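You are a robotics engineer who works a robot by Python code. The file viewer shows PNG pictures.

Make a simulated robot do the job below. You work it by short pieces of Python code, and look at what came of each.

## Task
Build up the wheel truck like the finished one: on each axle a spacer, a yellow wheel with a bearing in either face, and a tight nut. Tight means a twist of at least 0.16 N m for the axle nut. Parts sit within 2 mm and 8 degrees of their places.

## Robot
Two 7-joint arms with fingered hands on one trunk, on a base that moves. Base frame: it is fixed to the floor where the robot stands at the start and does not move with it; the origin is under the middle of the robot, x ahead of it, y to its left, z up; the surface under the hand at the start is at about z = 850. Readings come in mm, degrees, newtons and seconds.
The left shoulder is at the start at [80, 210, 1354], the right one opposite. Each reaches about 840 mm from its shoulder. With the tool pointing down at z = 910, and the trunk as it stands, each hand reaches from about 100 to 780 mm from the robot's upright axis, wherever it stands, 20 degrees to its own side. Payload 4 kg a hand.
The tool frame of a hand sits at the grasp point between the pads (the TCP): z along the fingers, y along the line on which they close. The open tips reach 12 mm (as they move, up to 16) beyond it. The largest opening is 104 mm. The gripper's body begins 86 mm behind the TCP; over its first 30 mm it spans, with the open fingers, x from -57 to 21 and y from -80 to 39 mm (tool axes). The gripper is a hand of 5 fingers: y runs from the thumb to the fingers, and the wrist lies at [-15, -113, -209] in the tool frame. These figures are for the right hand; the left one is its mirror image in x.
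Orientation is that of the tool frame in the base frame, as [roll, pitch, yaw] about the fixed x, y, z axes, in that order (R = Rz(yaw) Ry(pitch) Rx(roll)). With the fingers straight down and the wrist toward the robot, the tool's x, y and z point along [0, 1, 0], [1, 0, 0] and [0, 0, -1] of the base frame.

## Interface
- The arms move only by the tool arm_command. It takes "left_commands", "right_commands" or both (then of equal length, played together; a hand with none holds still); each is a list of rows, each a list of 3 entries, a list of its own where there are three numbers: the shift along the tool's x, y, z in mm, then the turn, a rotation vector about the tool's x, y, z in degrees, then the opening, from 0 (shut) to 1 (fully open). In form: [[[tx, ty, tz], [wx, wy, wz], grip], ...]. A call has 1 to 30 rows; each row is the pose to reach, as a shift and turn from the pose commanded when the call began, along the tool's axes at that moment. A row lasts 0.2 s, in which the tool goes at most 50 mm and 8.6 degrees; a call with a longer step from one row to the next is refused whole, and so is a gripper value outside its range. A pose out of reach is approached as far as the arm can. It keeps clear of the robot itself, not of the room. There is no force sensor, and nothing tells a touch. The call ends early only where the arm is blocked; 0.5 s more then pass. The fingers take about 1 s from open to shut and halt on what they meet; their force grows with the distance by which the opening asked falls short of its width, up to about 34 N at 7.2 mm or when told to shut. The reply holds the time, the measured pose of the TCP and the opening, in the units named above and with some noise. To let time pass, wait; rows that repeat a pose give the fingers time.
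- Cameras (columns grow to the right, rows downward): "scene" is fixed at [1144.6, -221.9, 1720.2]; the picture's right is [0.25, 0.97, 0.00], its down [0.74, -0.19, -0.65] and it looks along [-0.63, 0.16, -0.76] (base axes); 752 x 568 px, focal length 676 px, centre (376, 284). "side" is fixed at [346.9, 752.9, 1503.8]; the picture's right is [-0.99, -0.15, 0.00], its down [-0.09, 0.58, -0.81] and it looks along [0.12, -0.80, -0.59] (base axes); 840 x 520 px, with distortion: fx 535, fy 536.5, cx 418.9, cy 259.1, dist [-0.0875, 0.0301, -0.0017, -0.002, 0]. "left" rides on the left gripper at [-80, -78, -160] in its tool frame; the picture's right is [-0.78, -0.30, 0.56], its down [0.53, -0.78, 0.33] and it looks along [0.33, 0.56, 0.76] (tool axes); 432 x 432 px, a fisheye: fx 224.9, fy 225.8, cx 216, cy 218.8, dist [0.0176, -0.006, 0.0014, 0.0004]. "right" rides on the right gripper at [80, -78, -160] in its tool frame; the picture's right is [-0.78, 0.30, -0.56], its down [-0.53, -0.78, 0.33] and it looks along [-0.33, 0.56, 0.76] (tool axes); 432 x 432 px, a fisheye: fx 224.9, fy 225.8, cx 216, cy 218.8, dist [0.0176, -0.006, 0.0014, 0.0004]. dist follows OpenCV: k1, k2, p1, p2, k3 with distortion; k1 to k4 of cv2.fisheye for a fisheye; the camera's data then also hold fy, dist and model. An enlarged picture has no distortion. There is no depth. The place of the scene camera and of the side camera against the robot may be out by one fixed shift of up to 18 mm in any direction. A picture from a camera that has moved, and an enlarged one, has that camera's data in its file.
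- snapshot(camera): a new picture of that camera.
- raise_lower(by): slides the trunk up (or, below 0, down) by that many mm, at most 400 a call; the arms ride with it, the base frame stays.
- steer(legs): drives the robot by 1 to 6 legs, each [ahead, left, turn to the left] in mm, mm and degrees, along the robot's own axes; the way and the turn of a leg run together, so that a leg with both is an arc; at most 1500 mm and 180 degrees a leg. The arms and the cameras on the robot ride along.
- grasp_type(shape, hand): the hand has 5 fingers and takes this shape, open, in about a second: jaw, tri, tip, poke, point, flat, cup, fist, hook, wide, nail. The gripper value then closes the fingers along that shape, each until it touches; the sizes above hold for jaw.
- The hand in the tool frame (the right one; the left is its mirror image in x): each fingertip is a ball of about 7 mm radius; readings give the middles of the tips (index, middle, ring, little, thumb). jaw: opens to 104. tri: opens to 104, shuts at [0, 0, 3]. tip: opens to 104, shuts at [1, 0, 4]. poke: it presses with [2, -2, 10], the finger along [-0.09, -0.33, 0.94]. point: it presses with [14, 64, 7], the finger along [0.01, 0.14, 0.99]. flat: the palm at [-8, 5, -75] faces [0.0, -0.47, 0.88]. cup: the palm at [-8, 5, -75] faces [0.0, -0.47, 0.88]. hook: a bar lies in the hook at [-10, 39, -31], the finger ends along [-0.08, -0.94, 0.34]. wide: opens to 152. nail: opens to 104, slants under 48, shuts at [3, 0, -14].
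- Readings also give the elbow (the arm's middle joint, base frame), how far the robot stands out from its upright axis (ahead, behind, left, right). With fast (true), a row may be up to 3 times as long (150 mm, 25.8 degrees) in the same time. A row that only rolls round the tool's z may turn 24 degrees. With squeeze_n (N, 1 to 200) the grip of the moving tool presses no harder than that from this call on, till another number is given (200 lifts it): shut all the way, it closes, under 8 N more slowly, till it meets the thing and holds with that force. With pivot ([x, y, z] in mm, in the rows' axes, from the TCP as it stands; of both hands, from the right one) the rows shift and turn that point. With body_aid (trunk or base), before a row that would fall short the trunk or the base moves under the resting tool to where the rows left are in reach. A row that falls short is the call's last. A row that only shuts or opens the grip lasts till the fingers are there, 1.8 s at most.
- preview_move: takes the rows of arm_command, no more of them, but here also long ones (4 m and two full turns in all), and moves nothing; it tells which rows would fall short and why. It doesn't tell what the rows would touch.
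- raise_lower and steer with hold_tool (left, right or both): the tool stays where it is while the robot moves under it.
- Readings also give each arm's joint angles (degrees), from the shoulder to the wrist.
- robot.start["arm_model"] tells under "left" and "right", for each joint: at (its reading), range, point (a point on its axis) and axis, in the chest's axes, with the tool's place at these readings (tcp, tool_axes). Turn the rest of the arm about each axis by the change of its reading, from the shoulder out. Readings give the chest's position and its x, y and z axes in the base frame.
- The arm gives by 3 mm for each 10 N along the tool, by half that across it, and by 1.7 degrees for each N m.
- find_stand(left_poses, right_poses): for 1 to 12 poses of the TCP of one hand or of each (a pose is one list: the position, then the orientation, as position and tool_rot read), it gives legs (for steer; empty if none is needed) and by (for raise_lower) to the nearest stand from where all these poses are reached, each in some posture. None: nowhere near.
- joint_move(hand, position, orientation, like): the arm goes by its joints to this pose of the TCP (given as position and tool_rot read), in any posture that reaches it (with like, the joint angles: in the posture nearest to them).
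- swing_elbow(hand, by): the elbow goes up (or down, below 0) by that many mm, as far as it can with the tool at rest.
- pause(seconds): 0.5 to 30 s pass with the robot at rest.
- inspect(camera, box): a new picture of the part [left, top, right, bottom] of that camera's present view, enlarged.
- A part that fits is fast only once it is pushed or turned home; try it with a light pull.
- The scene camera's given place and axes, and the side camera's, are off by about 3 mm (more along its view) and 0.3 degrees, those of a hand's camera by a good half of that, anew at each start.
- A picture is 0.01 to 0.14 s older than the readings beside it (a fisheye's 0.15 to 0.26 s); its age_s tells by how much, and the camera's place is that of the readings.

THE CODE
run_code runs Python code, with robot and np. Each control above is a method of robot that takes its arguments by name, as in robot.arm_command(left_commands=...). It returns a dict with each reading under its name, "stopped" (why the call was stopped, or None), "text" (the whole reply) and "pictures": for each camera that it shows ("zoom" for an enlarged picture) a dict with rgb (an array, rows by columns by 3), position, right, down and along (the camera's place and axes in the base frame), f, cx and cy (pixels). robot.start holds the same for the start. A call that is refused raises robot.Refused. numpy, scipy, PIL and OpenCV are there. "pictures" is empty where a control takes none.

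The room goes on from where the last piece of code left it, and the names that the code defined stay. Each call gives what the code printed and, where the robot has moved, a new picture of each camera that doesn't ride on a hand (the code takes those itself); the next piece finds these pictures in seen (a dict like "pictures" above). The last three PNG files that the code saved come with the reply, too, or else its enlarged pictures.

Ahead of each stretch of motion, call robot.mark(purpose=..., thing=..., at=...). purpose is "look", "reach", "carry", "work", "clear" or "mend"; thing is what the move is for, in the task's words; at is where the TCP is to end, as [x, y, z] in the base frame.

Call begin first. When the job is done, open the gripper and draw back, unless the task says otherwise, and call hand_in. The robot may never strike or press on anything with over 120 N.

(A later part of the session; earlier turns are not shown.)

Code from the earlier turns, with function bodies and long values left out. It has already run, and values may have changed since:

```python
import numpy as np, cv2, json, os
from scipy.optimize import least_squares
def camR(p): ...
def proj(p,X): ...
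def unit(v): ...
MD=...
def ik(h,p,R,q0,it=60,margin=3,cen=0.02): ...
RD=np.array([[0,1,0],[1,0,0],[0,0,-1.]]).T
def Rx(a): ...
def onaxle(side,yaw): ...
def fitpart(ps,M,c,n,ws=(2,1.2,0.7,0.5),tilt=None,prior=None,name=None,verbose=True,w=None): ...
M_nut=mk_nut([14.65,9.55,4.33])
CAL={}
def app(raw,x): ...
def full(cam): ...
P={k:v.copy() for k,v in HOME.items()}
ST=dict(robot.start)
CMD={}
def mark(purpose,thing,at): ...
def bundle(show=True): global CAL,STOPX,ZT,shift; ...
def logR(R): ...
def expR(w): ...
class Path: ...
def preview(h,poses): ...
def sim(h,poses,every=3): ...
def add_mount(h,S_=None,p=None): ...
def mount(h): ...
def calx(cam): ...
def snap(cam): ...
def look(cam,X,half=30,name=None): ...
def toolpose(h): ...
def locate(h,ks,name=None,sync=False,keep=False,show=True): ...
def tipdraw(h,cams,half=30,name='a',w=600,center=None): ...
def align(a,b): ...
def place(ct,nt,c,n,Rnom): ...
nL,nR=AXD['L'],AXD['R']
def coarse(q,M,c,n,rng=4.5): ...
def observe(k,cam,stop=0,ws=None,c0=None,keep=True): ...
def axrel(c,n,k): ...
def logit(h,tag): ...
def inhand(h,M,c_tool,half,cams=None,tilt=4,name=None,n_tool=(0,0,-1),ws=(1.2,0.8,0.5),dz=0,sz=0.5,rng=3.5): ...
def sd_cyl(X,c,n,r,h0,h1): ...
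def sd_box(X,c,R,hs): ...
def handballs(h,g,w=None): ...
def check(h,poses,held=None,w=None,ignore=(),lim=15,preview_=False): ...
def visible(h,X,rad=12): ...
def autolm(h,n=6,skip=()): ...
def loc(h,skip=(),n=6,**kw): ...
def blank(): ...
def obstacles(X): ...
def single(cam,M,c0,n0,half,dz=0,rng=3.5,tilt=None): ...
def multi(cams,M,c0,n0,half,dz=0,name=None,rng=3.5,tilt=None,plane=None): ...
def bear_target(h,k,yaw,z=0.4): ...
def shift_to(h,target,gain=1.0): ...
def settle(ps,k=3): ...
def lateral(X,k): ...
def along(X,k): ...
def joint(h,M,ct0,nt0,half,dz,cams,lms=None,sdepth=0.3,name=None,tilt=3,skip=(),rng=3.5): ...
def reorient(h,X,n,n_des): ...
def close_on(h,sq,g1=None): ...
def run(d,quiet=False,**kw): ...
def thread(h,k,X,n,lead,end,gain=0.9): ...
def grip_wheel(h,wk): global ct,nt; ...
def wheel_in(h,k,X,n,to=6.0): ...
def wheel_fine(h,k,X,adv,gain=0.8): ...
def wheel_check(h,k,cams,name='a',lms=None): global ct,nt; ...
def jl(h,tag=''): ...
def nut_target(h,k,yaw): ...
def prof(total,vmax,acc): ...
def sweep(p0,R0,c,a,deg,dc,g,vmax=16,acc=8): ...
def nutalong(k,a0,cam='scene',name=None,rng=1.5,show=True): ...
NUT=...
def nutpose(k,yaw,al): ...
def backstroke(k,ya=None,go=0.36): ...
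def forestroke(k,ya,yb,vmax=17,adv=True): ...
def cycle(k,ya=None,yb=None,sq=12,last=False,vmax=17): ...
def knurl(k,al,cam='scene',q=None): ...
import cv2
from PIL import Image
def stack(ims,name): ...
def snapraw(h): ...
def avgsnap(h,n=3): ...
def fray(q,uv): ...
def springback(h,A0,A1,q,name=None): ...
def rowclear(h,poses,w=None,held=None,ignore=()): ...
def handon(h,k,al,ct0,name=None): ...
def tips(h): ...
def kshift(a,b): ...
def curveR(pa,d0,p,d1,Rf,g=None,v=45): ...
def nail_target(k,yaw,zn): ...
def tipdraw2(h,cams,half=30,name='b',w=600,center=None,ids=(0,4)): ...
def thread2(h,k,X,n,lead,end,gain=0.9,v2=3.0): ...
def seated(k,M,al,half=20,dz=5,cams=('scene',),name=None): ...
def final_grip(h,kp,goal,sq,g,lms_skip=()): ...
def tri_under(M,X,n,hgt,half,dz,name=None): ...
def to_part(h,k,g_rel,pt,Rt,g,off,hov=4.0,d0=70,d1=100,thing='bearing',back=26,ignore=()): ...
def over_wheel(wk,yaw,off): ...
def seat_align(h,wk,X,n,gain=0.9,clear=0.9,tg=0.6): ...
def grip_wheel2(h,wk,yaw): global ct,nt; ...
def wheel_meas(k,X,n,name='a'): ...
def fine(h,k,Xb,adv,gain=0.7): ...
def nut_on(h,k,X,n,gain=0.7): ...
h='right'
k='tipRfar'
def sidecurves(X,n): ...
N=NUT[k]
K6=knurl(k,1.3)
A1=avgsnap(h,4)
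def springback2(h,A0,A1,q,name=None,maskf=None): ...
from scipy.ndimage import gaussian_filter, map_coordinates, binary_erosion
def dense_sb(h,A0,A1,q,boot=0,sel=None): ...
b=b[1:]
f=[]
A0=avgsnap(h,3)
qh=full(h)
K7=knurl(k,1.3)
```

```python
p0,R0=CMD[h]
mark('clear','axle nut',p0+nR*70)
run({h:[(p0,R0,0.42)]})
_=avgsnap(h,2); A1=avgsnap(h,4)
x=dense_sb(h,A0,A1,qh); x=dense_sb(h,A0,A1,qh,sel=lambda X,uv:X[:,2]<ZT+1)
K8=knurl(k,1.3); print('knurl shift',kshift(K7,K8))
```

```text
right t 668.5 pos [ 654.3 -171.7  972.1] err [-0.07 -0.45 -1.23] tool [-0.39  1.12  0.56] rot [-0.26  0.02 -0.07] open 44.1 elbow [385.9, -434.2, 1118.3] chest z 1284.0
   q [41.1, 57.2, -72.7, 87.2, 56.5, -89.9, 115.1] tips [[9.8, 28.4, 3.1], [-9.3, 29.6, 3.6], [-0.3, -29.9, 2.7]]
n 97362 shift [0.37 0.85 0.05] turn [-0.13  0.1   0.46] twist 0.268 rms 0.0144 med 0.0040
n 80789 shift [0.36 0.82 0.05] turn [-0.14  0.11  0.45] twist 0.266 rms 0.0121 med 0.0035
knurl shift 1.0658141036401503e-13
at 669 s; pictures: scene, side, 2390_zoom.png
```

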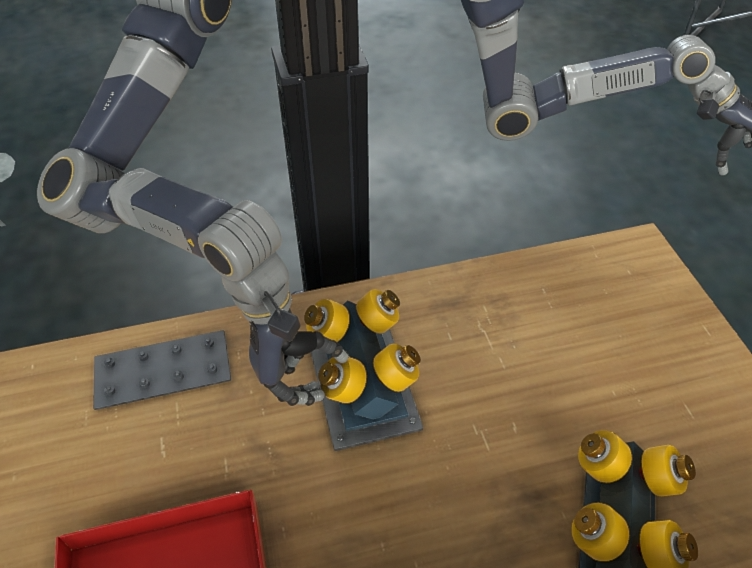

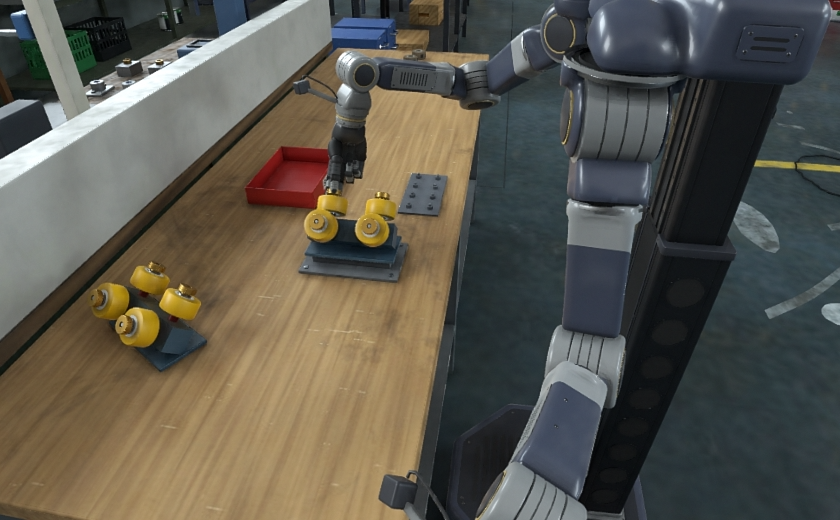

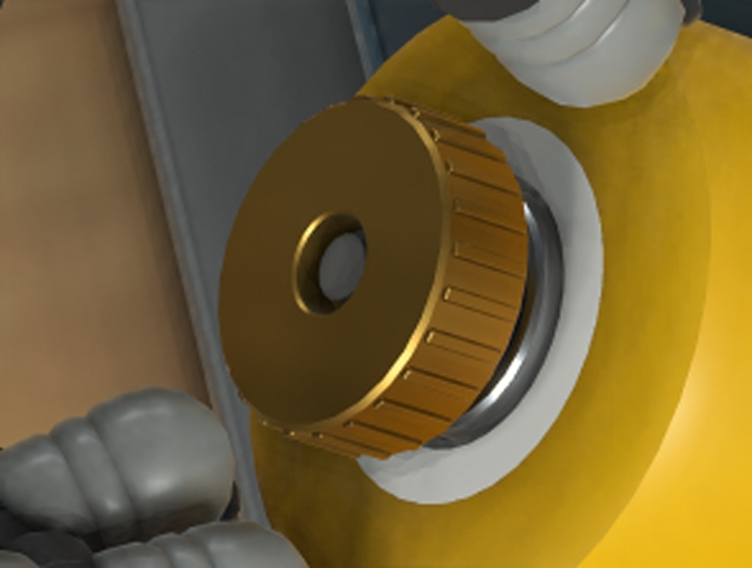

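```python
import os,glob,re
print(os.getcwd()); fs=sorted(glob.glob('*')); print(len(fs)); print([f for f in fs if not re.match(r'\d+_',f)][:200])
num=[f for f in fs if re.match(r'\d+_',f)]; print(len(num), num[-30:])
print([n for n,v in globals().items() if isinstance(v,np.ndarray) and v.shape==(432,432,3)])
print(run.last['text'][:1500])
```

```text
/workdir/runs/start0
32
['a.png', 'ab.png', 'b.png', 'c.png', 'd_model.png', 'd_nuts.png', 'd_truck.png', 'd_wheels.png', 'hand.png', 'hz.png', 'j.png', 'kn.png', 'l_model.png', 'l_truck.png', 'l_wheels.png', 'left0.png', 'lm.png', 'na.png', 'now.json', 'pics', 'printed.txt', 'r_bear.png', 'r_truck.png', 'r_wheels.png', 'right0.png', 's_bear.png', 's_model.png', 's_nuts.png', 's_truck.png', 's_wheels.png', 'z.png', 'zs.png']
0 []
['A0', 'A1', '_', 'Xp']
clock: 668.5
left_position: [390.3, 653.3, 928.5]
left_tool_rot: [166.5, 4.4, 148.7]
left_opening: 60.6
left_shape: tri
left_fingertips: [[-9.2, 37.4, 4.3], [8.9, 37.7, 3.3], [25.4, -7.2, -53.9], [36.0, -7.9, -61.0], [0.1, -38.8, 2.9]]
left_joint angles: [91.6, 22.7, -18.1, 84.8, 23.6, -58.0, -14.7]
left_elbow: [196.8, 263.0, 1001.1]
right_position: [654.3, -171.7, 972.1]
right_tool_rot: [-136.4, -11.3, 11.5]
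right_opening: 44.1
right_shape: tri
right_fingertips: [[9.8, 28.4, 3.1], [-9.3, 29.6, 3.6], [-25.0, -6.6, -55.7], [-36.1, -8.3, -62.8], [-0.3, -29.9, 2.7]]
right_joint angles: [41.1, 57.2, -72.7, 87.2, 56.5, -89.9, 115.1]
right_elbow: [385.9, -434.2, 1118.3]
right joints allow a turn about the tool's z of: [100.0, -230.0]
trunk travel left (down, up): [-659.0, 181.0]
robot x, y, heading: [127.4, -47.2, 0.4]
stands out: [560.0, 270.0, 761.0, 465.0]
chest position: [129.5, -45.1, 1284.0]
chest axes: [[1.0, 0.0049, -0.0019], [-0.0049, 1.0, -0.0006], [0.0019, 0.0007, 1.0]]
at 669 s; pictures: none, as the robot has not moved
```

```python
fs=sorted(os.listdir('pics')); print(len(fs)); 
idx=[(int(f.split('_')[0]),f) for f in fs if re.match(r'\d+_',f)]; idx.sort()
print([f for i,f in idx if i>2230])
im=Image.open('pics/'+[f for i,f in idx if 'right' in f][-1]); print(im.info)
```

```text
4598
['2231_right.json', '2231_right.png', '2232_right.json', '2232_right.png', '2233_right.json', '2233_right.png', '2234_scene.json', '2234_scene.png', '2234_side.json', '2234_side.png', '2236_right.json', '2236_right.png', '2237_right.json', '2237_right.png', '2238_right.json', '2238_right.png', '2239_zoom.json', '2239_zoom.png', '2243_scene.json', '2243_scene.png', '2243_side.json', '2243_side.png', '2247_zoom.json', '2247_zoom.png', '2248_scene.json', '2248_scene.png', '2248_side.json', '2248_side.png', '2251_right.json', '2251_right.png', '2252_right.json', '2252_right.png', '2253_right.json', '2253_right.png', '2254_right.json', '2254_right.png', '2255_zoom.json', '2255_zoom.png', '2256_right.json', '2256_right.png', '2257_scene.json', '2257_scene.png', '2257_side.json', '2257_side.png', '2259_right.json', '2259_right.png', '2260_right.json', '2260_right.png', '2261_right.json', '2261_right.png',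 '2262_zoom.json', '2262_zoom.png', '2263_zoom.json', '2263_zoom.png', '2264_right.json', '2264_right.png', '2265_scene.json', '2265_scene.png', '2265_side.json', '2265_side.png', '2267_scene.json', '2267_scene.png', '2267_side.json', '2267_side.png', '2269_right.json', '2269_right.png', '2270_right.json', '2270_right.png', '2271_right.json', '2271_right.png', '2272_right.json', '2272_right.png', '2273_zoom.json', '2273_zoom.png', '2274_zoom.json', '2274_zoom.png', '2275_right.json', '2275_right.png', '2276_zoom.json', '2276_zoom.png', '2277_scene.json', '2277_scene.png', '2277_side.json', '2277_side.png', '2278_right.json', '2278_right.png', '2279_zoom.json', '2279_zoom.png', '2280_right.json', '2280_right.png', '2281_zoom.json', '2281_zoom.png', '2282_zoom.json', '2282_zoom.png', '2283_right.json', '2283_right.png', '2284_zoom.json', '2284_zoom.png', '2286_right.json', '2286_right.png', '2287_right.json', '2287_right.png', '2288_zoom.json', '2288_zoom.png', '2289_right.json', '2289_right.png', '2290_zoom.json', '2290_zoom.png', '2291_zoom.json', '2291_zoom.png', '2292_right.json', '2292_right.png', '2293_zoom.json', '2293_zoom.png', '2294_scene.json', '2294_scene.png', '2294_side.json', '2294_side.png', '2296_zoom.json', '2296_zoom.png', '2297_right.json', '2297_right.png', '2298_right.json', '2298_right.png', '2299_right.json', '2299_right.png', '2300_right.json', '2300_right.png', '2301_zoom.json', '2301_zoom.png', '2302_zoom.json', '2302_zoom.png', '2303_right.json', '2303_right.png', '2304_scene.json', '2304_scene.png', '2304_side.json', '2304_side.png', '2306_zoom.json', '2306_zoom.png', '2307_scene.json', '2307_scene.png', '2307_side.json', '2307_side.png', '2312_zoom.json', '2312_zoom.png', '2313_zoom.json', '2313_zoom.png', '2314_scene.json', '2314_scene.png',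 '2314_side.json', '2314_side.png', '2316_zoom.json', '2316_zoom.png', '2317_zoom.json', '2317_zoom.png', '2318_zoom.json', '2318_zoom.png', '2319_zoom.json', '2319_zoom.png', '2320_right.json', '2320_right.png', '2321_right.json', '2321_right.png', '2322_zoom.json', '2322_zoom.png', '2323_right.json', '2323_right.png', '2324_zoom.json', '2324_zoom.png', '2325_zoom.json', '2325_zoom.png', '2326_right.json', '2326_right.png', '2327_scene.json', '2327_scene.png', '2327_side.json', '2327_side.png', '2329_zoom.json', '2329_zoom.png', '2330_zoom.json', '2330_zoom.png', '2331_right.json', '2331_right.png', '2332_zoom.json', '2332_zoom.png', '2333_scene.json', '2333_scene.png', '2333_side.json', '2333_side.png', '2335_zoom.json', '2335_zoom.png', '2336_zoom.json', '2336_zoom.png', '2337_right.json', '2337_right.png', '2338_zoom.json', '2338_zoom.png', '2339_scene.json', '2339_scene.png', '2339_side.json', '2339_side.png', '2342_zoom.json', '2342_zoom.png', '2343_zoom.json', '2343_zoom.png', '2344_right.json', '2344_right.png', '2345_zoom.json', '2345_zoom.png', '2346_scene.json', '2346_scene.png', '2346_side.json', '2346_side.png', '2348_zoom.json', '2348_zoom.png', '2349_zoom.json', '2349_zoom.png', '2350_right.json', '2350_right.png', '2351_zoom.json', '2351_zoom.png', '2352_scene.json', '2352_scene.png', '2352_side.json', '2352_side.png', '2354_zoom.json', '2354_zoom.png', '2355_zoom.json', '2355_zoom.png', '2356_right.json', '2356_right.png', '2357_zoom.json', '2357_zoom.png', '2358_scene.json', '2358_scene.png', '2358_side.json', '2358_side.png', '2359_right.json', '2359_right.png', '2360_right.json', '2360_right.png', '2361_right.json', '2361_right.png', '2363_right.json', '2363_right.png', '2364_right.json', '2364_right.png', '2365_right.json', '2365_right.png', '2366_zoom.json',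 '2366_zoom.png', '2367_zoom.json', '2367_zoom.png', '2368_scene.json', '2368_scene.png', '2368_side.json', '2368_side.png', '2369_right.json', '2369_right.png', '2370_right.json', '2370_right.png', '2371_right.json', '2371_right.png', '2372_right.json', '2372_right.png', '2374_right.json', '2374_right.png', '2375_right.json', '2375_right.png', '2376_right.json', '2376_right.png', '2377_right.json', '2377_right.png', '2378_right.json', '2378_right.png', '2379_zoom.json', '2379_zoom.png', '2380_zoom.json', '2380_zoom.png', '2381_zoom.json', '2381_zoom.png', '2382_scene.json', '2382_scene.png', '2382_side.json', '2382_side.png', '2384_right.json', '2384_right.png', '2385_right.json', '2385_right.png', '2386_right.json', '2386_right.png', '2387_right.json', '2387_right.png', '2388_right.json', '2388_right.png', '2389_right.json', '2389_right.png', '2390_zoom.json', '2390_zoom.png', '2391_scene.json', '2391_scene.png', '2391_side.json', '2391_side.png']
{}
at 669 s; pictures: none, as the robot has not moved
```

```python
import json
def ld(i,c): return np.array(Image.open(f'pics/{i:04d}_{c}.png').convert('RGB')).astype(np.float32), json.load(open(f'pics/{i:04d}_{c}.json'))
print(ld(2231,'right')[1]); print(ld(2238,'right')[1])
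L=[i for i,f in idx if f.endswith('left.png')]
runs=[];cur=[L[0]]
for i in L[1:]:
    if i==cur[-1]+1: cur.append(i)
    else: runs.append(cur); cur=[i]
runs.append(cur); print([(r[0],len(r)) for r in runs][-45:])
print({k_:(v if k_ not in('rgb','raw') else '') for k_,v in qh.items()})
```

```text
{'position': [571.6, -206.5, 1160.8], 'right': [-0.4635, -0.8805, -0.0998], 'down': [-0.8845, 0.4664, -0.0063], 'along': [0.0521, 0.0854, -0.995], 'f': 224.9, 'cx': 216.0, 'cy': 218.8, 'fy': 225.8, 'dist': [0.0176, -0.006, 0.0014, 0.0004], 'model': 'fisheye', 'age_s': 0.225}
{'position': [571.8, -207.1, 1159.9], 'right': [-0.4667, -0.8794, -0.0939], 'down': [-0.8833, 0.4688, -0.0001], 'along': [0.0441, 0.0829, -0.9956], 'f': 224.9, 'cx': 216.0, 'cy': 218.8, 'fy': 225.8, 'dist': [0.0176, -0.006, 0.0014, 0.0004], 'model': 'fisheye', 'age_s': 0.224}
[(1270, 1), (1277, 2), (1281, 1), (1284, 1), (1291, 2), (1295, 1), (1298, 1), (1307, 2), (1311, 1), (1314, 1), (1317, 1), (1320, 1), (1323, 1), (1327, 3), (1331, 3), (1340, 1), (1343, 3), (1348, 3), (1354, 3), (1361, 1), (1366, 2), (1371, 1), (1375, 1), (1391, 2), (1396, 1), (1400, 1), (1402, 1), (1406, 1), (1410, 1), (1422, 2), (1427, 1), (1431, 1), (1436, 2), (1442, 1), (1445, 1), (1458, 2), (1463, 1), (1466, 1), (1471, 1), (1478, 1), (1481, 3), (1485, 2), (1490, 1), (1493, 1), (1495, 3)]
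{'position': array([ 708.09, -215.39, 1155.87]), 'right': array([-0.66, -0.75,  0.04]), 'down': array([-0.73,  0.65,  0.18]), 'along': array([-0.16,  0.09, -0.98]), 'f': 224.9, 'cx': 216.0, 'cy': 218.8, 'fy': 225.8, 'dist': array([ 0.02, -0.01,  0.  ,  0.  ]), 'model': 'fisheye', 'age_s': 0.246, 'rgb': '', 'raw': '', 'cam': 'right'}
at 669 s; pictures: none, as the robot has not moved
```

```python
def stored(hh,i0,i1):
    A=[ld(i,hh) for i in i0]; B=[ld(i,hh) for i in i1]; j=dict(A[0][1])
    for kk in('position','right','down','along','dist'): j[kk]=np.mean([a[1][kk] for a in A],0)
    j['rgb']=A[0][0].astype(np.uint8); q=app(j,CAL[hh]); q['cam']=hh
    mp,mR=mount(hh); R=camR(q).T@mR; p=q['position']-R@mp
    return np.mean([a[0] for a in A],0),np.mean([b[0] for b in B],0),q,(p,R)
def dense2(hh,A0,A1,q,pose):
    keep=CMD[hh]
    yy,xx=np.mgrid[:432,:432]; uv=np.c_[xx.ravel(),yy.ravel()].astype(float); D=fray(q,uv); o=q['position']
    hsv=cv2.cvtColor(np.clip(A0,0,255).astype(np.uint8),cv2.COLOR_RGB2HSV).astype(float)
    hm=np.zeros((432,432),np.uint8)
    cv2.fillPoly(hm,[(np.array([[380,470],[430,380],[520,340],[600,340],[740,470],[864,500],[864,864],[630,864],[620,720],[540,640],[440,650],[380,600]])/2).astype(np.int32)],1)
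    if hh=='left': hm=hm[:,::-1]
    ok=(np.hypot(xx-216,yy-218.8)<236)&(hm==0)&(xx>4)&(xx<427)&(yy>4)&(yy<427)
    wood=(hsv[...,0]>8)&(hsv[...,0]<26)&(hsv[...,1]>50)&(hsv[...,1]<165); wood=cv2.erode(wood.astype(np.uint8),np.ones((7,7),np.uint8))>0
    red=cv2.dilate((((hsv[...,0]<6)|(hsv[...,0]>170))&(hsv[...,1]>150)).astype(np.uint8),np.ones((5,5),np.uint8))>0
    Z=np.full((432,432),ZT); Z[red]=ZT+25
    t=(Z.ravel()-o[2])/np.minimum(D[:,2],-0.02); Xp=o+D*t[:,None]
    ok=(ok&(wood|red)).ravel()&(Xp[:,0]>400)&(Xp[:,0]<1010)&(D[:,2]<-0.1)
    hp=lambda A:(lambda g:gaussian_filter(g,0.8)-gaussian_filter(g,3))(np.log(A.mean(2)+10))
    g0,g1=hp(A0),hp(A1); U=uv[ok]; Y0=Xp[ok]; b=proj(q,Y0); p,R=pose; v0=map_coordinates(g0,[U[:,1],U[:,0]],order=3,prefilter=False)
    def f(x):
        Y=p+(Y0-p-R@x[:3])@expR(R@x[3:]); W=U+proj(q,Y)-b
        return map_coordinates(g1,[W[:,1],W[:,0]],order=3,prefilter=False)-v0
    s=least_squares(f,np.r_[0.1,0.1,0.1,0.01,0.01,0.2],loss='cauchy',f_scale=0.005,x_scale=[1,1,1,.2,.2,.2])
    print('TCP',p.round(0),'n',ok.sum(),'shift',s.x[:3].round(2),'turn',s.x[3:].round(3),'twist %.3f'%(s.x[5]/1.7),'med %.4f'%np.median(abs(s.fun))); return s.x
S=stored('right',[2231,2232,2233],[2237,2238]); dense2('right',*S); ims=[np.hstack(S[:2])]
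S=stored('right',[2360,2361],[2369,2370,2371,2372]); dense2('right',*S)
S=stored('right',[2376,2377,2378],[2386,2387,2388,2389]); dense2('right',*S)
for a_,b_ in(([1327,1328,1329],[1331,1332,1333]),([1343,1344,1345],[1349,1350]),([1348,1349,1350],[1355,1356])):
    S=stored('left',a_,b_); dense2('left',*S); ims.append(np.hstack(S[:2]))
Image.fromarray(np.vstack([np.hstack(ims[:2]),np.hstack(ims[2:])]).astype(np.uint8)).save('ab.png')
print([(r[0],len(r)) for r in runs if len(r)>=3])
```

```text
TCP [ 551. -171.  972.] n 75820 shift [-1.33 -0.66 -0.47] turn [ 0.13 -0.23  0.34] twist 0.198 med 0.0022
TCP [ 650. -172.  971.] n 86145 shift [ 1.22  0.53 -0.59] turn [0.04 0.08 0.32] twist 0.185 med 0.0021
TCP [ 653. -172.  975.] n 91237 shift [0.42 0.82 0.07] turn [-0.13  0.09  0.47] twist 0.274 med 0.0020
TCP [653. -52. 974.] n 32646 shift [-1.74 -0.43 -0.23] turn [ 0.1  -0.17  0.36] twist 0.214 med 0.0020
TCP [644. -53. 975.] n 33359 shift [ 6.64 -6.28 -0.25] turn [ 0.52  0.66 -0.57] twist -0.334 med 0.0022
TCP [653. -52. 974.] n 34276 shift [ -4.55 -11.45  -5.21] turn [-3.57  1.59 -1.67] twist -0.985 med 0.0128
[(288, 3), (372, 3), (413, 3), (440, 3), (452, 3), (477, 3), (551, 3), (567, 3), (591, 3), (615, 3), (631, 3), (646, 3), (668, 3), (684, 3), (783, 3), (834, 4), (870, 3), (884, 3), (932, 3), (946, 3), (1006, 3), (1130, 3), (1327, 3), (1331, 3), (1343, 3), (1348, 3), (1354, 3), (1481, 3), (1495, 3)]
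at 669 s; pictures: ab.png
```

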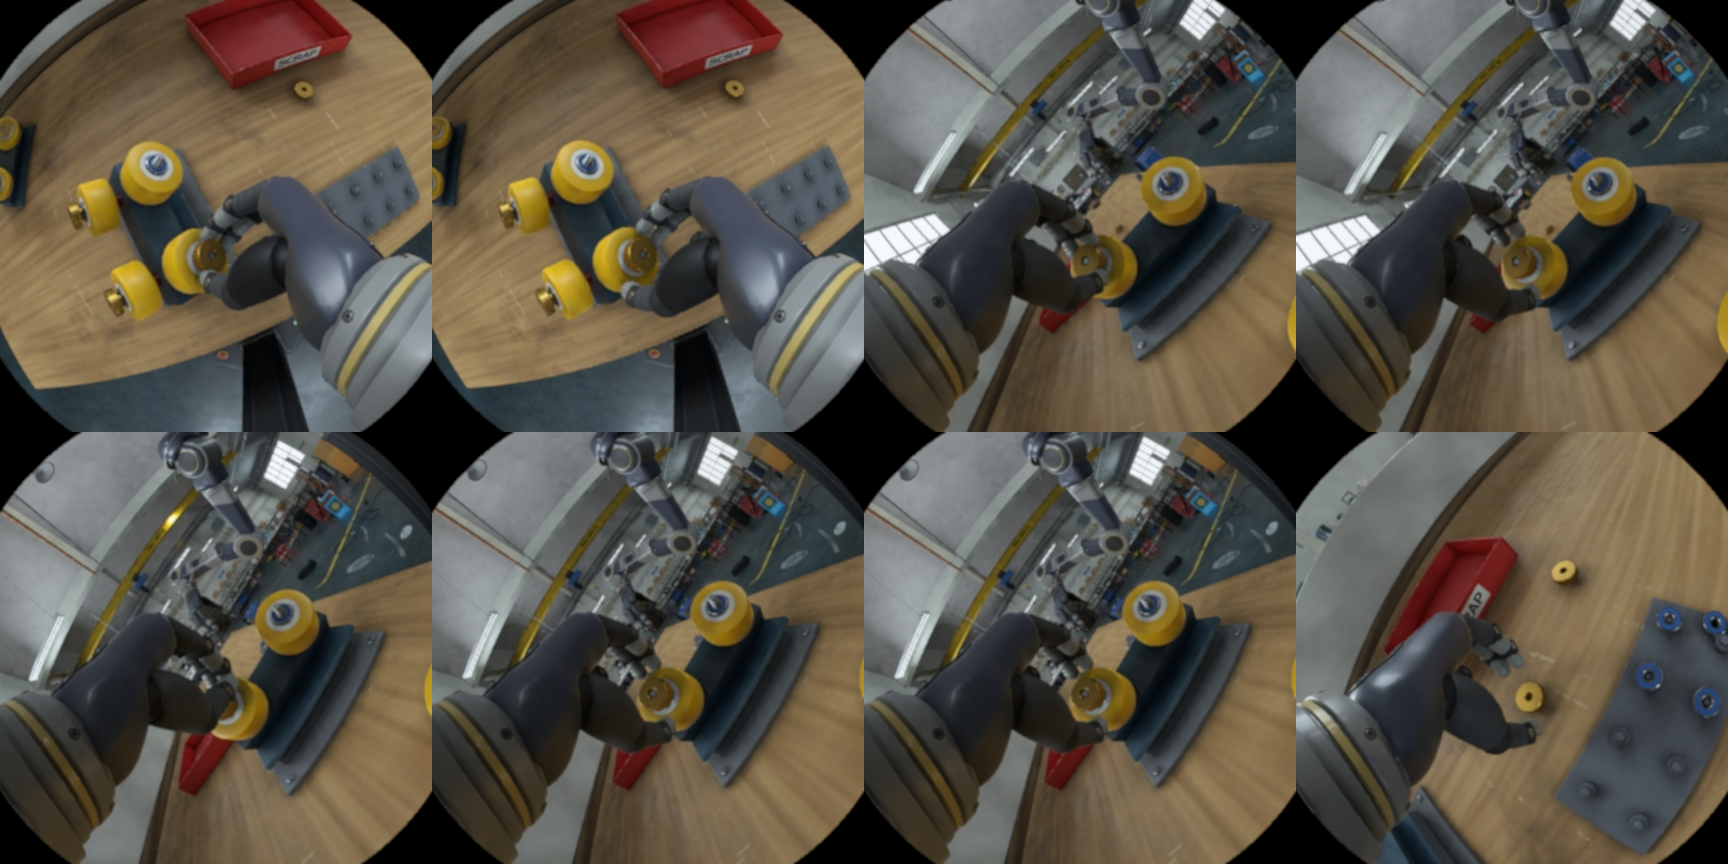

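```python
sel=[(i,f) for i,f in idx if 1455<=i<=1505 and f.endswith('.png')]; print([f for i,f in sel])
tiles=[]
for i,f in sel:
    if 'zoom' in f or 'left' in f:
        im=np.array(Image.open('pics/'+f).convert('RGB'))
        if 'left' in f: im=im[170:350,130:310]
        im=cv2.resize(im,(int(260*im.shape[1]/im.shape[0]),260),interpolation=cv2.INTER_AREA); t=np.zeros((260,300,3),np.uint8); w=min(300,im.shape[1]); o=(im.shape[1]-w)//2; t[:,:w]=im[:,o:o+w]
        cv2.putText(t,f[:-4],(4,18),0,0.6,(255,255,255),2); tiles.append(t)
while len(tiles)%6: tiles.append(np.zeros((260,300,3),np.uint8))
Image.fromarray(np.vstack([np.hstack(tiles[i:i+6]) for i in range(0,len(tiles),6)])).save('ab.png')
```

```text
['1457_zoom.png', '1458_left.png', '1459_left.png', '1460_zoom.png', '1461_zoom.png', '1462_zoom.png', '1463_left.png', '1464_zoom.png', '1465_zoom.png', '1466_left.png', '1467_scene.png', '1467_side.png', '1469_zoom.png', '1470_zoom.png', '1471_left.png', '1472_zoom.png', '1473_zoom.png', '1474_scene.png', '1474_side.png', '1476_zoom.png', '1477_zoom.png', '1478_left.png', '1479_zoom.png', '1480_zoom.png', '1481_left.png', '1482_left.png', '1483_left.png', '1484_scene.png', '1484_side.png', '1485_left.png', '1486_left.png', '1487_zoom.png', '1488_zoom.png', '1489_zoom.png', '1490_left.png', '1491_zoom.png', '1492_zoom.png', '1493_left.png', '1495_left.png', '1496_left.png', '1497_left.png', '1498_zoom.png', '1499_scene.png', '1499_side.png', '1501_scene.png', '1501_side.png']
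at 669 s; pictures: ab.png
```

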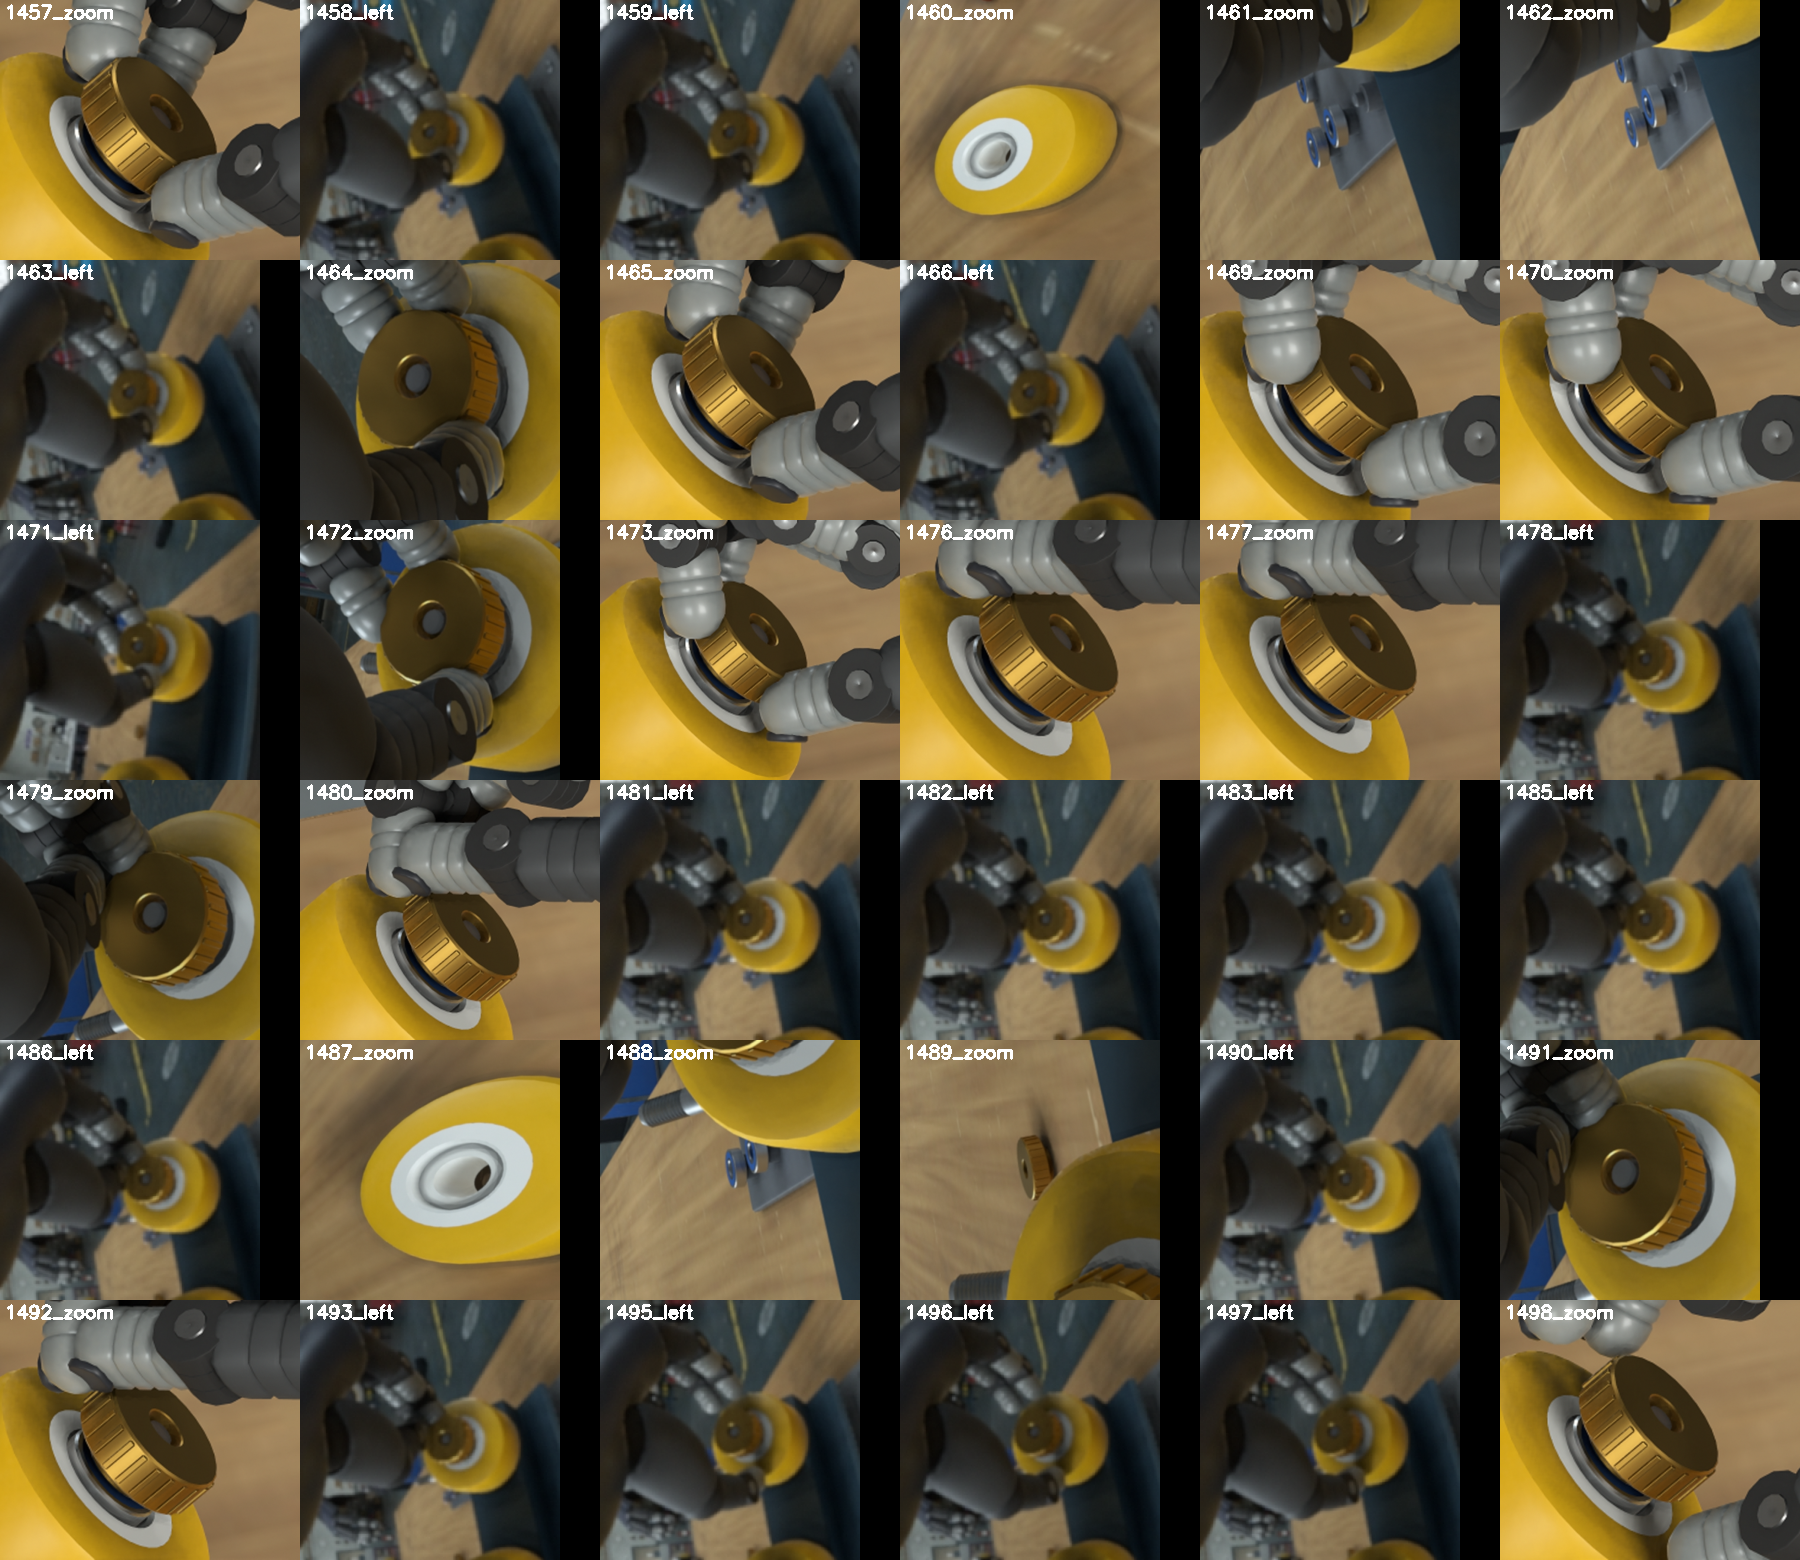

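```python
def ldq(i,c,cam):
    rgb,j=ld(i,c); j=dict(j); j['rgb']=rgb.astype(np.uint8)
    for kk in('position','right','down','along'): j[kk]=np.array(j[kk],float)
    q=app(j,CAL[cam]); q['cam']=cam; return q
kk_='tipLnear'; Ks=[]; ids=[]
for i,f in idx:
    if 1440<=i<=1500 and f.endswith('zoom.png'):
        j=ld(i,'zoom')[1]
        if abs(j['position'][0]-1144.6)<1:
            q=ldq(i,'zoom','scene'); c,n_=fitpart([q],M_nut,coarse(q,M_nut,P[kk_]+nL*1.5,nL,2.0),nL,ws=(0.7,0.5,0.4),verbose=False,tilt=None,prior=lambda c:np.r_[((c-P[kk_]-nL*1.5)@unit(P[kk_]-q['position']))/0.3,(c-P[kk_])/20])
            d=unit(c-q['position']); s=np.linalg.lstsq(np.c_[nL,-d],q['position']-P[kk_],rcond=None)[0]
            Ks.append(knurl(kk_,s[0],q=q)); ids.append(i); print(i,'along %.2f'%s[0],'shift',kshift(Ks[-2],Ks[-1]) if len(Ks)>1 else '')
for i,f in idx:
    if 1440<=i<=1500 and f.endswith('left.png'):
        q=ldq(i,'left','left'); mp,mR=mount('left'); R=camR(q).T@mR; p=q['position']-R@mp; w=logR(onaxle('L',0).T@R); M_=Rx(45)@R@RD.T
        print(i,'yaw %.1f'%np.degrees(np.arctan2(M_[1,0],M_[0,0])),'nut in tool',(R.T@(P[kk_]+nL*1.4-p)).round(1))
stack(Ks,'kn')
```

```text
1444 along 1.22 shift 
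1457 along 1.47 shift 2.500000000000142
1465 along 1.42 shift 0.25000000000011013
1469 along 1.35 shift -2.499999999999929
1470 along 1.38 shift -0.24999999999989697
1473 along 1.34 shift 1.0658141036401503e-13
1476 along 1.33 shift 0.25000000000011013
1477 along 1.38 shift -0.24999999999989697
1480 along 1.34 shift 1.0658141036401503e-13
1492 along 1.38 shift 1.0658141036401503e-13
1498 along 1.35 shift 0.25000000000011013
1442 yaw -177.9 nut in tool [4.3 1.1 8.5]
1445 yaw -177.9 nut in tool [4.3 1.1 8.5]
1458 yaw -178.0 nut in tool [2.1 0.8 2.4]
1459 yaw -178.0 nut in tool [2.1 0.8 2.4]
1463 yaw -178.0 nut in tool [2.1 0.8 2.4]
1466 yaw -178.0 nut in tool [2.1 0.8 2.4]
1471 yaw -150.0 nut in tool [-3.2  1.7  3.1]
1478 yaw -170.7 nut in tool [-4.  -6.6  5.2]
1481 yaw -170.7 nut in tool [-4.  -6.6  5.2]
1482 yaw -170.7 nut in tool [-4.  -6.6  5.2]
1483 yaw -170.7 nut in tool [-4.  -6.6  5.2]
1485 yaw -170.7 nut in tool [-4.  -6.6  5.2]
1486 yaw -170.7 nut in tool [-4.  -6.6  5.2]
1490 yaw -170.7 nut in tool [-4.  -6.6  5.2]
1493 yaw -170.7 nut in tool [-4.  -6.6  5.2]
1495 yaw -170.2 nut in tool [-1.2  0.4  3.4]
1496 yaw -170.2 nut in tool [-1.2  0.4  3.4]
1497 yaw -170.2 nut in tool [-1.2  0.4  3.4]
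at 669 s; pictures: kn.png
```

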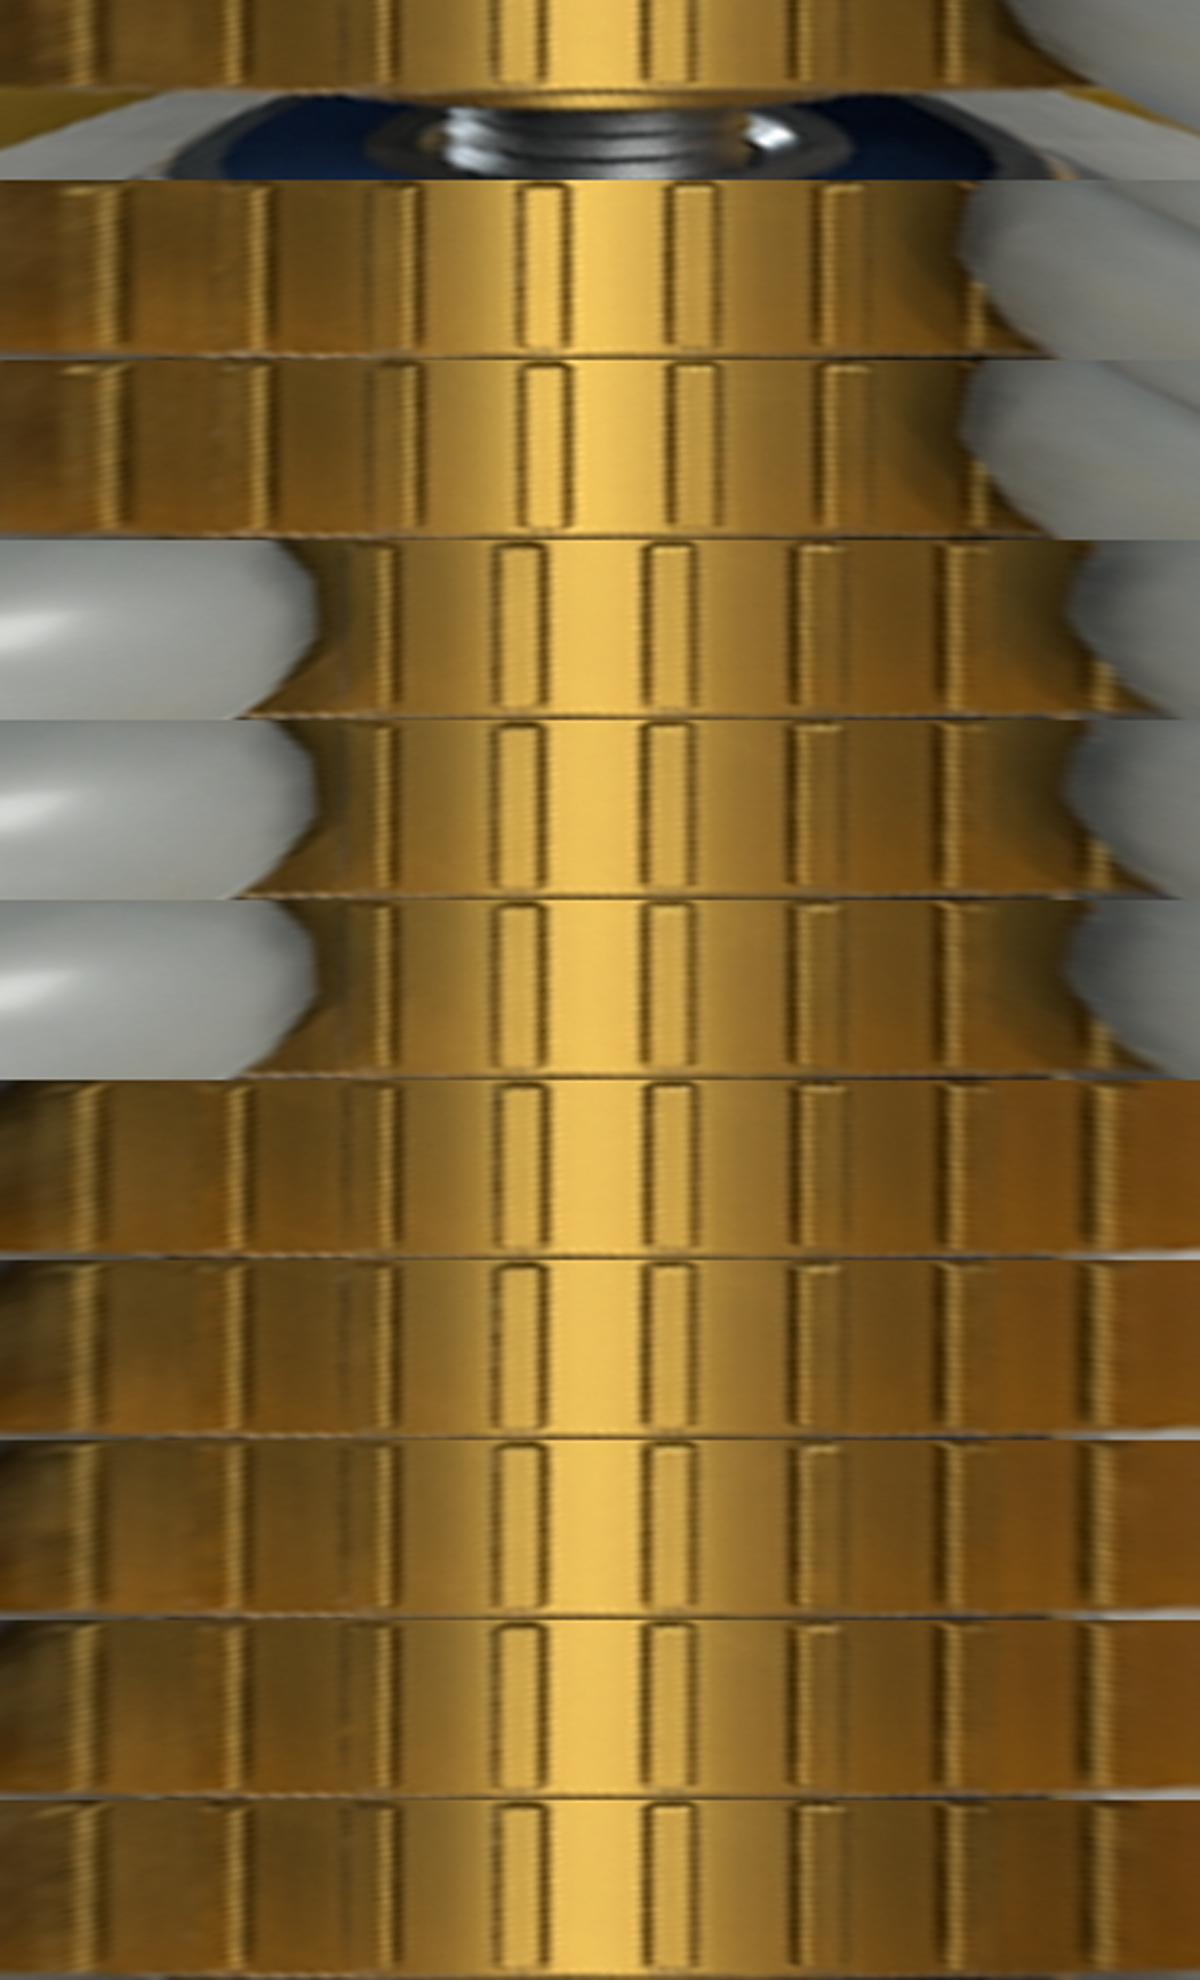

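```python
kk_='tipLnear'; ch=np.array(ST['chest position'])
for hh in('right','left'):
    print(hh, MD[hh]['rng'].tolist())
    for yaw in range(-150,181,30):
        R=onaxle('L',yaw); p=P[kk_]; q=np.array(ST[hh+'_joint angles']); p0,R0=CMD[hh]; e=0
        for u in np.linspace(0,1,14)[1:]:
            pp_=p0+(p-p0)*u+np.array([0,0,120*np.sin(np.pi*u)]); RR=expR(logR(R@R0.T)*u)@R0
            q,e,Ps=ik(hh,pp_-ch,RR,q)
        rg=MD[hh]['rng']; print(' yaw',yaw,'turn %.0f'%np.linalg.norm(logR(R@R0.T)),'err %.1f'%e,'use %.2f'%(abs(q-rg.mean(1))/(np.diff(rg)[:,0]/2)).max(),q.round(0),'elbow',(Ps[3]+ch).round(0),'wrist',(Ps[5]+ch).round(0))
```

```text
right [[-107.0, 107.0], [-66.0, 124.0], [-147.0, 147.0], [2.0, 147.0], [-164.0, 164.0], [-115.0, 115.0], [-172.0, 172.0]]
 yaw -150 turn 112 err 214.8 use 0.98 [ -35.   76. -144.   11.  117. -112.  169.] elbow [ 455.  -96. 1228.] wrist [ 646.   94. 1095.]
 yaw -120 turn 99 err 124.3 use 0.98 [ -34.   86. -144.   37.  114. -112.  169.] elbow [ 463. -100. 1278.] wrist [ 578.  115. 1101.]
 yaw -90 turn 91 err 78.9 use 0.98 [ -36.   88. -144.   51.  105. -112.  162.] elbow [ 456.  -89. 1293.] wrist [ 507.  127. 1089.]
 yaw -60 turn 91 err 35.1 use 0.98 [ -39.   88. -144.   53.   93. -112.  134.] elbow [ 448.  -77. 1289.] wrist [ 477.  135. 1078.]
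 yaw -30 turn 98 err 0.1 use 0.97 [ -33.   87. -134.   63.   77. -112.  111.] elbow [ 466. -103. 1285.] wrist [ 448.  124. 1089.]
 yaw 0 turn 111 err 0.0 use 0.90 [ -21.   90. -123.   79.   64. -104.   88.] elbow [ 493. -165. 1293.] wrist [ 440.   82. 1131.]
 yaw 30 turn 128 err 0.0 use 0.81 [  -9.   89. -113.   86.   61.  -93.   58.] elbow [ 506. -229. 1288.] wrist [ 463.   44. 1169.]
 yaw 60 turn 148 err 0.0 use 0.75 [  -0.   86. -105.   84.   70.  -86.   22.] elbow [ 507. -273. 1271.] wrist [ 510.   18. 1195.]
 yaw 90 turn 169 err 0.0 use 0.76 [  0.  83. -99.  73.  84. -87. -16.] elbow [ 505. -277. 1253.] wrist [ 568.   13. 1200.]
 yaw 120 turn 170 err 477.6 use 0.98 [ -98.   81.  102.   82. -100.  -99.  169.] elbow [ 145.   36. 1242.] wrist [ 435.   87. 1178.]
 yaw 150 turn 149 err 418.3 use 0.98 [  26.  121. -144.  100.  161.  -40.  169.] elbow [ 424. -377. 1453.] wrist [ 555. -250. 1214.]
 yaw 180 turn 130 err 300.4 use 0.98 [ -30.   76. -144.    5.  125. -112.  169.] elbow [ 469. -120. 1227.] wrist [ 698.   42. 1119.]
left [[-107.0, 107.0], [-66.0, 124.0], [-147.0, 147.0], [2.0, 147.0], [-164.0, 164.0], [-115.0, 115.0], [-172.0, 172.0]]
 yaw -150 turn 158 err 0.1 use 0.97 [ -27.   89.  137.   62.  -84. -112.  164.] elbow [ 467.   14. 1292.] wrist [ 659.  124. 1089.]
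 yaw -120 turn 175 err 0.0 use 0.82 [  24.   32.  -42.   68.  100.  -94. -109.] elbow [ 335.  236. 1022.] wrist [ 623.  157. 1056.]
 yaw -90 turn 149 err 0.0 use 0.74 [ 25.  18. -32.  79.  91. -85. -84.] elbow [273. 207. 994.] wrist [ 568.  173. 1040.]
 yaw -60 turn 123 err 0.0 use 0.63 [ 27.   6. -29.  93.  78. -72. -57.] elbow [215. 179. 984.] wrist [ 509.  168. 1045.]
 yaw -30 turn 98 err 0.0 use 0.54 [ 29.  -3. -33. 105.  56. -62. -21.] elbow [175. 158. 985.] wrist [ 462.  142. 1071.]
 yaw 0 turn 76 err 0.0 use 0.54 [ 29.  -4. -42. 113.  26. -62.  26.] elbow [171. 160. 986.] wrist [ 440.  104. 1109.]
 yaw 30 turn 60 err 0.0 use 0.67 [ 46.  23. -82. 114.  17. -77.  89.] elbow [ 273.  260. 1007.] wrist [ 447.   62. 1151.]
 yaw 60 turn 55 err 0.1 use 0.82 [ 32.  59. -91. 107.  47. -82. 140.] elbow [ 416.  317. 1132.] wrist [ 483.   29. 1184.]
 yaw 90 turn 65 err 0.0 use 0.70 [-72.  85. 103.  95. -76. -81.  64.] elbow [ 279. -127. 1263.] wrist [ 538.   13. 1200.]
 yaw 120 turn 83 err 0.0 use 0.81 [-60.  89. 108.  82. -88. -93.  91.] elbow [ 339. -106. 1287.] wrist [ 597.   18. 1195.]
 yaw 150 turn 107 err 0.0 use 0.90 [ -47.   91.  117.   70.  -92. -103.  116.] elbow [ 397.  -68. 1299.] wrist [ 644.   43. 1169.]
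 yaw 180 turn 132 err 0.1 use 0.95 [ -36.   90.  128.   63.  -90. -110.  141.] elbow [ 441.  -24. 1298.] wrist [ 667.   82. 1131.]
at 669 s; pictures: none, as the robot has not moved
```

```python
h='right'; p0,R0=CMD[h]
pr=np.array([600.,-320,1085]); 
plr=Path(h).by(nR*22,v=20).curve(nR*60,pr,R0,np.array([20,25,-20.]),g=0.6,v=45).rows(acc=9)
check(h,plr,ignore=('n9',),lim=25); rowclear(h,plr); print(preview(h,plr)[:40])
hl='left'; kl='tipLnear'
NUT[kl].update(y0=10,y1=-20,o0=np.array([-1.7,0.0,-0.8]),o1=np.array([-1.7,0.0,-0.8]),ct=np.array([0.5,0.9,-1.0]),yaw=10,al=1.36)
pt,Rt=nutpose(kl,10,1.36); ph=pt+nL*4
pll=Path(hl).curve([10,-60,110],ph+nL*30,Rt,nL*130,g=0.45,v=45,ur=(0.05,0.85)).line(ph+nL*10,v=14).line(ph,v=6).rows(acc=9)
keep=CMD['right']; CMD['right']=(pr,R0)
check(hl,pll,lim=40); rowclear(hl,pll); CMD['right']=keep; print(preview(hl,pll)[:40])
KL0=knurl(kl,1.36); nutalong(kl,1.36)
```

```text
right 9 rows; ik err 0.0 joint use 0.79 end q [ 68.  84. -80.  95.  89. -88. 104.] elbow [ 298. -541. 1252.] | near (mm,row,ball): {'tipRfar': (15.5, 0, 2), 'tipRfar_wheel': (5.9, 0, 1)}
tipRfar_wheel 11 | tipRfar 25 | tipRfar 45 | tipRfar 74 | tipRfar 109 | tipRnear_nut 137 | tipRnear_nut 154 | tipRnear_nut 166 | tipRnear_nut 171
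every row is in reach
right fingertips a
left 23 rows; ik err 0.1 joint use 0.95 end q [ 22.  -0. -39. 115.  18. -68.  43.] elbow [187. 170. 984.] | near (mm,row,ball): {'tipLnear': (16.3, 22, 0), 'tipLnear_nut': (5.3, 22, 0), 'tipLnear_wheel': (6.1, 22, 2), 'tipLfar_wheel': (30.0, 22, 3), 'tipLfar_nut': (32.6, 22, 3)}
table 152 | table 148 | table 141 | table 135 | table 134 | table 144 | table 155 | table 161 | table 166 | table 170 | table 173 | table 175 | table 175 | table 174 | tipLnear_nut 161 | tipLnear_nut 120 | tipLnear_nut 83 | tipLnear_nut 55 | tipLnear_nut 33 | tipLnear_nut 19 | tipLnear_nut 10 | tipLnear_nut 6 | tipLnear_nut 5
every row is in reach
left fingertips at
nut along 1.35 (scene, miss 0.08)
at 669 s; pictures: scene, side, 2394_zoom.png, 2395_zoom.png
```

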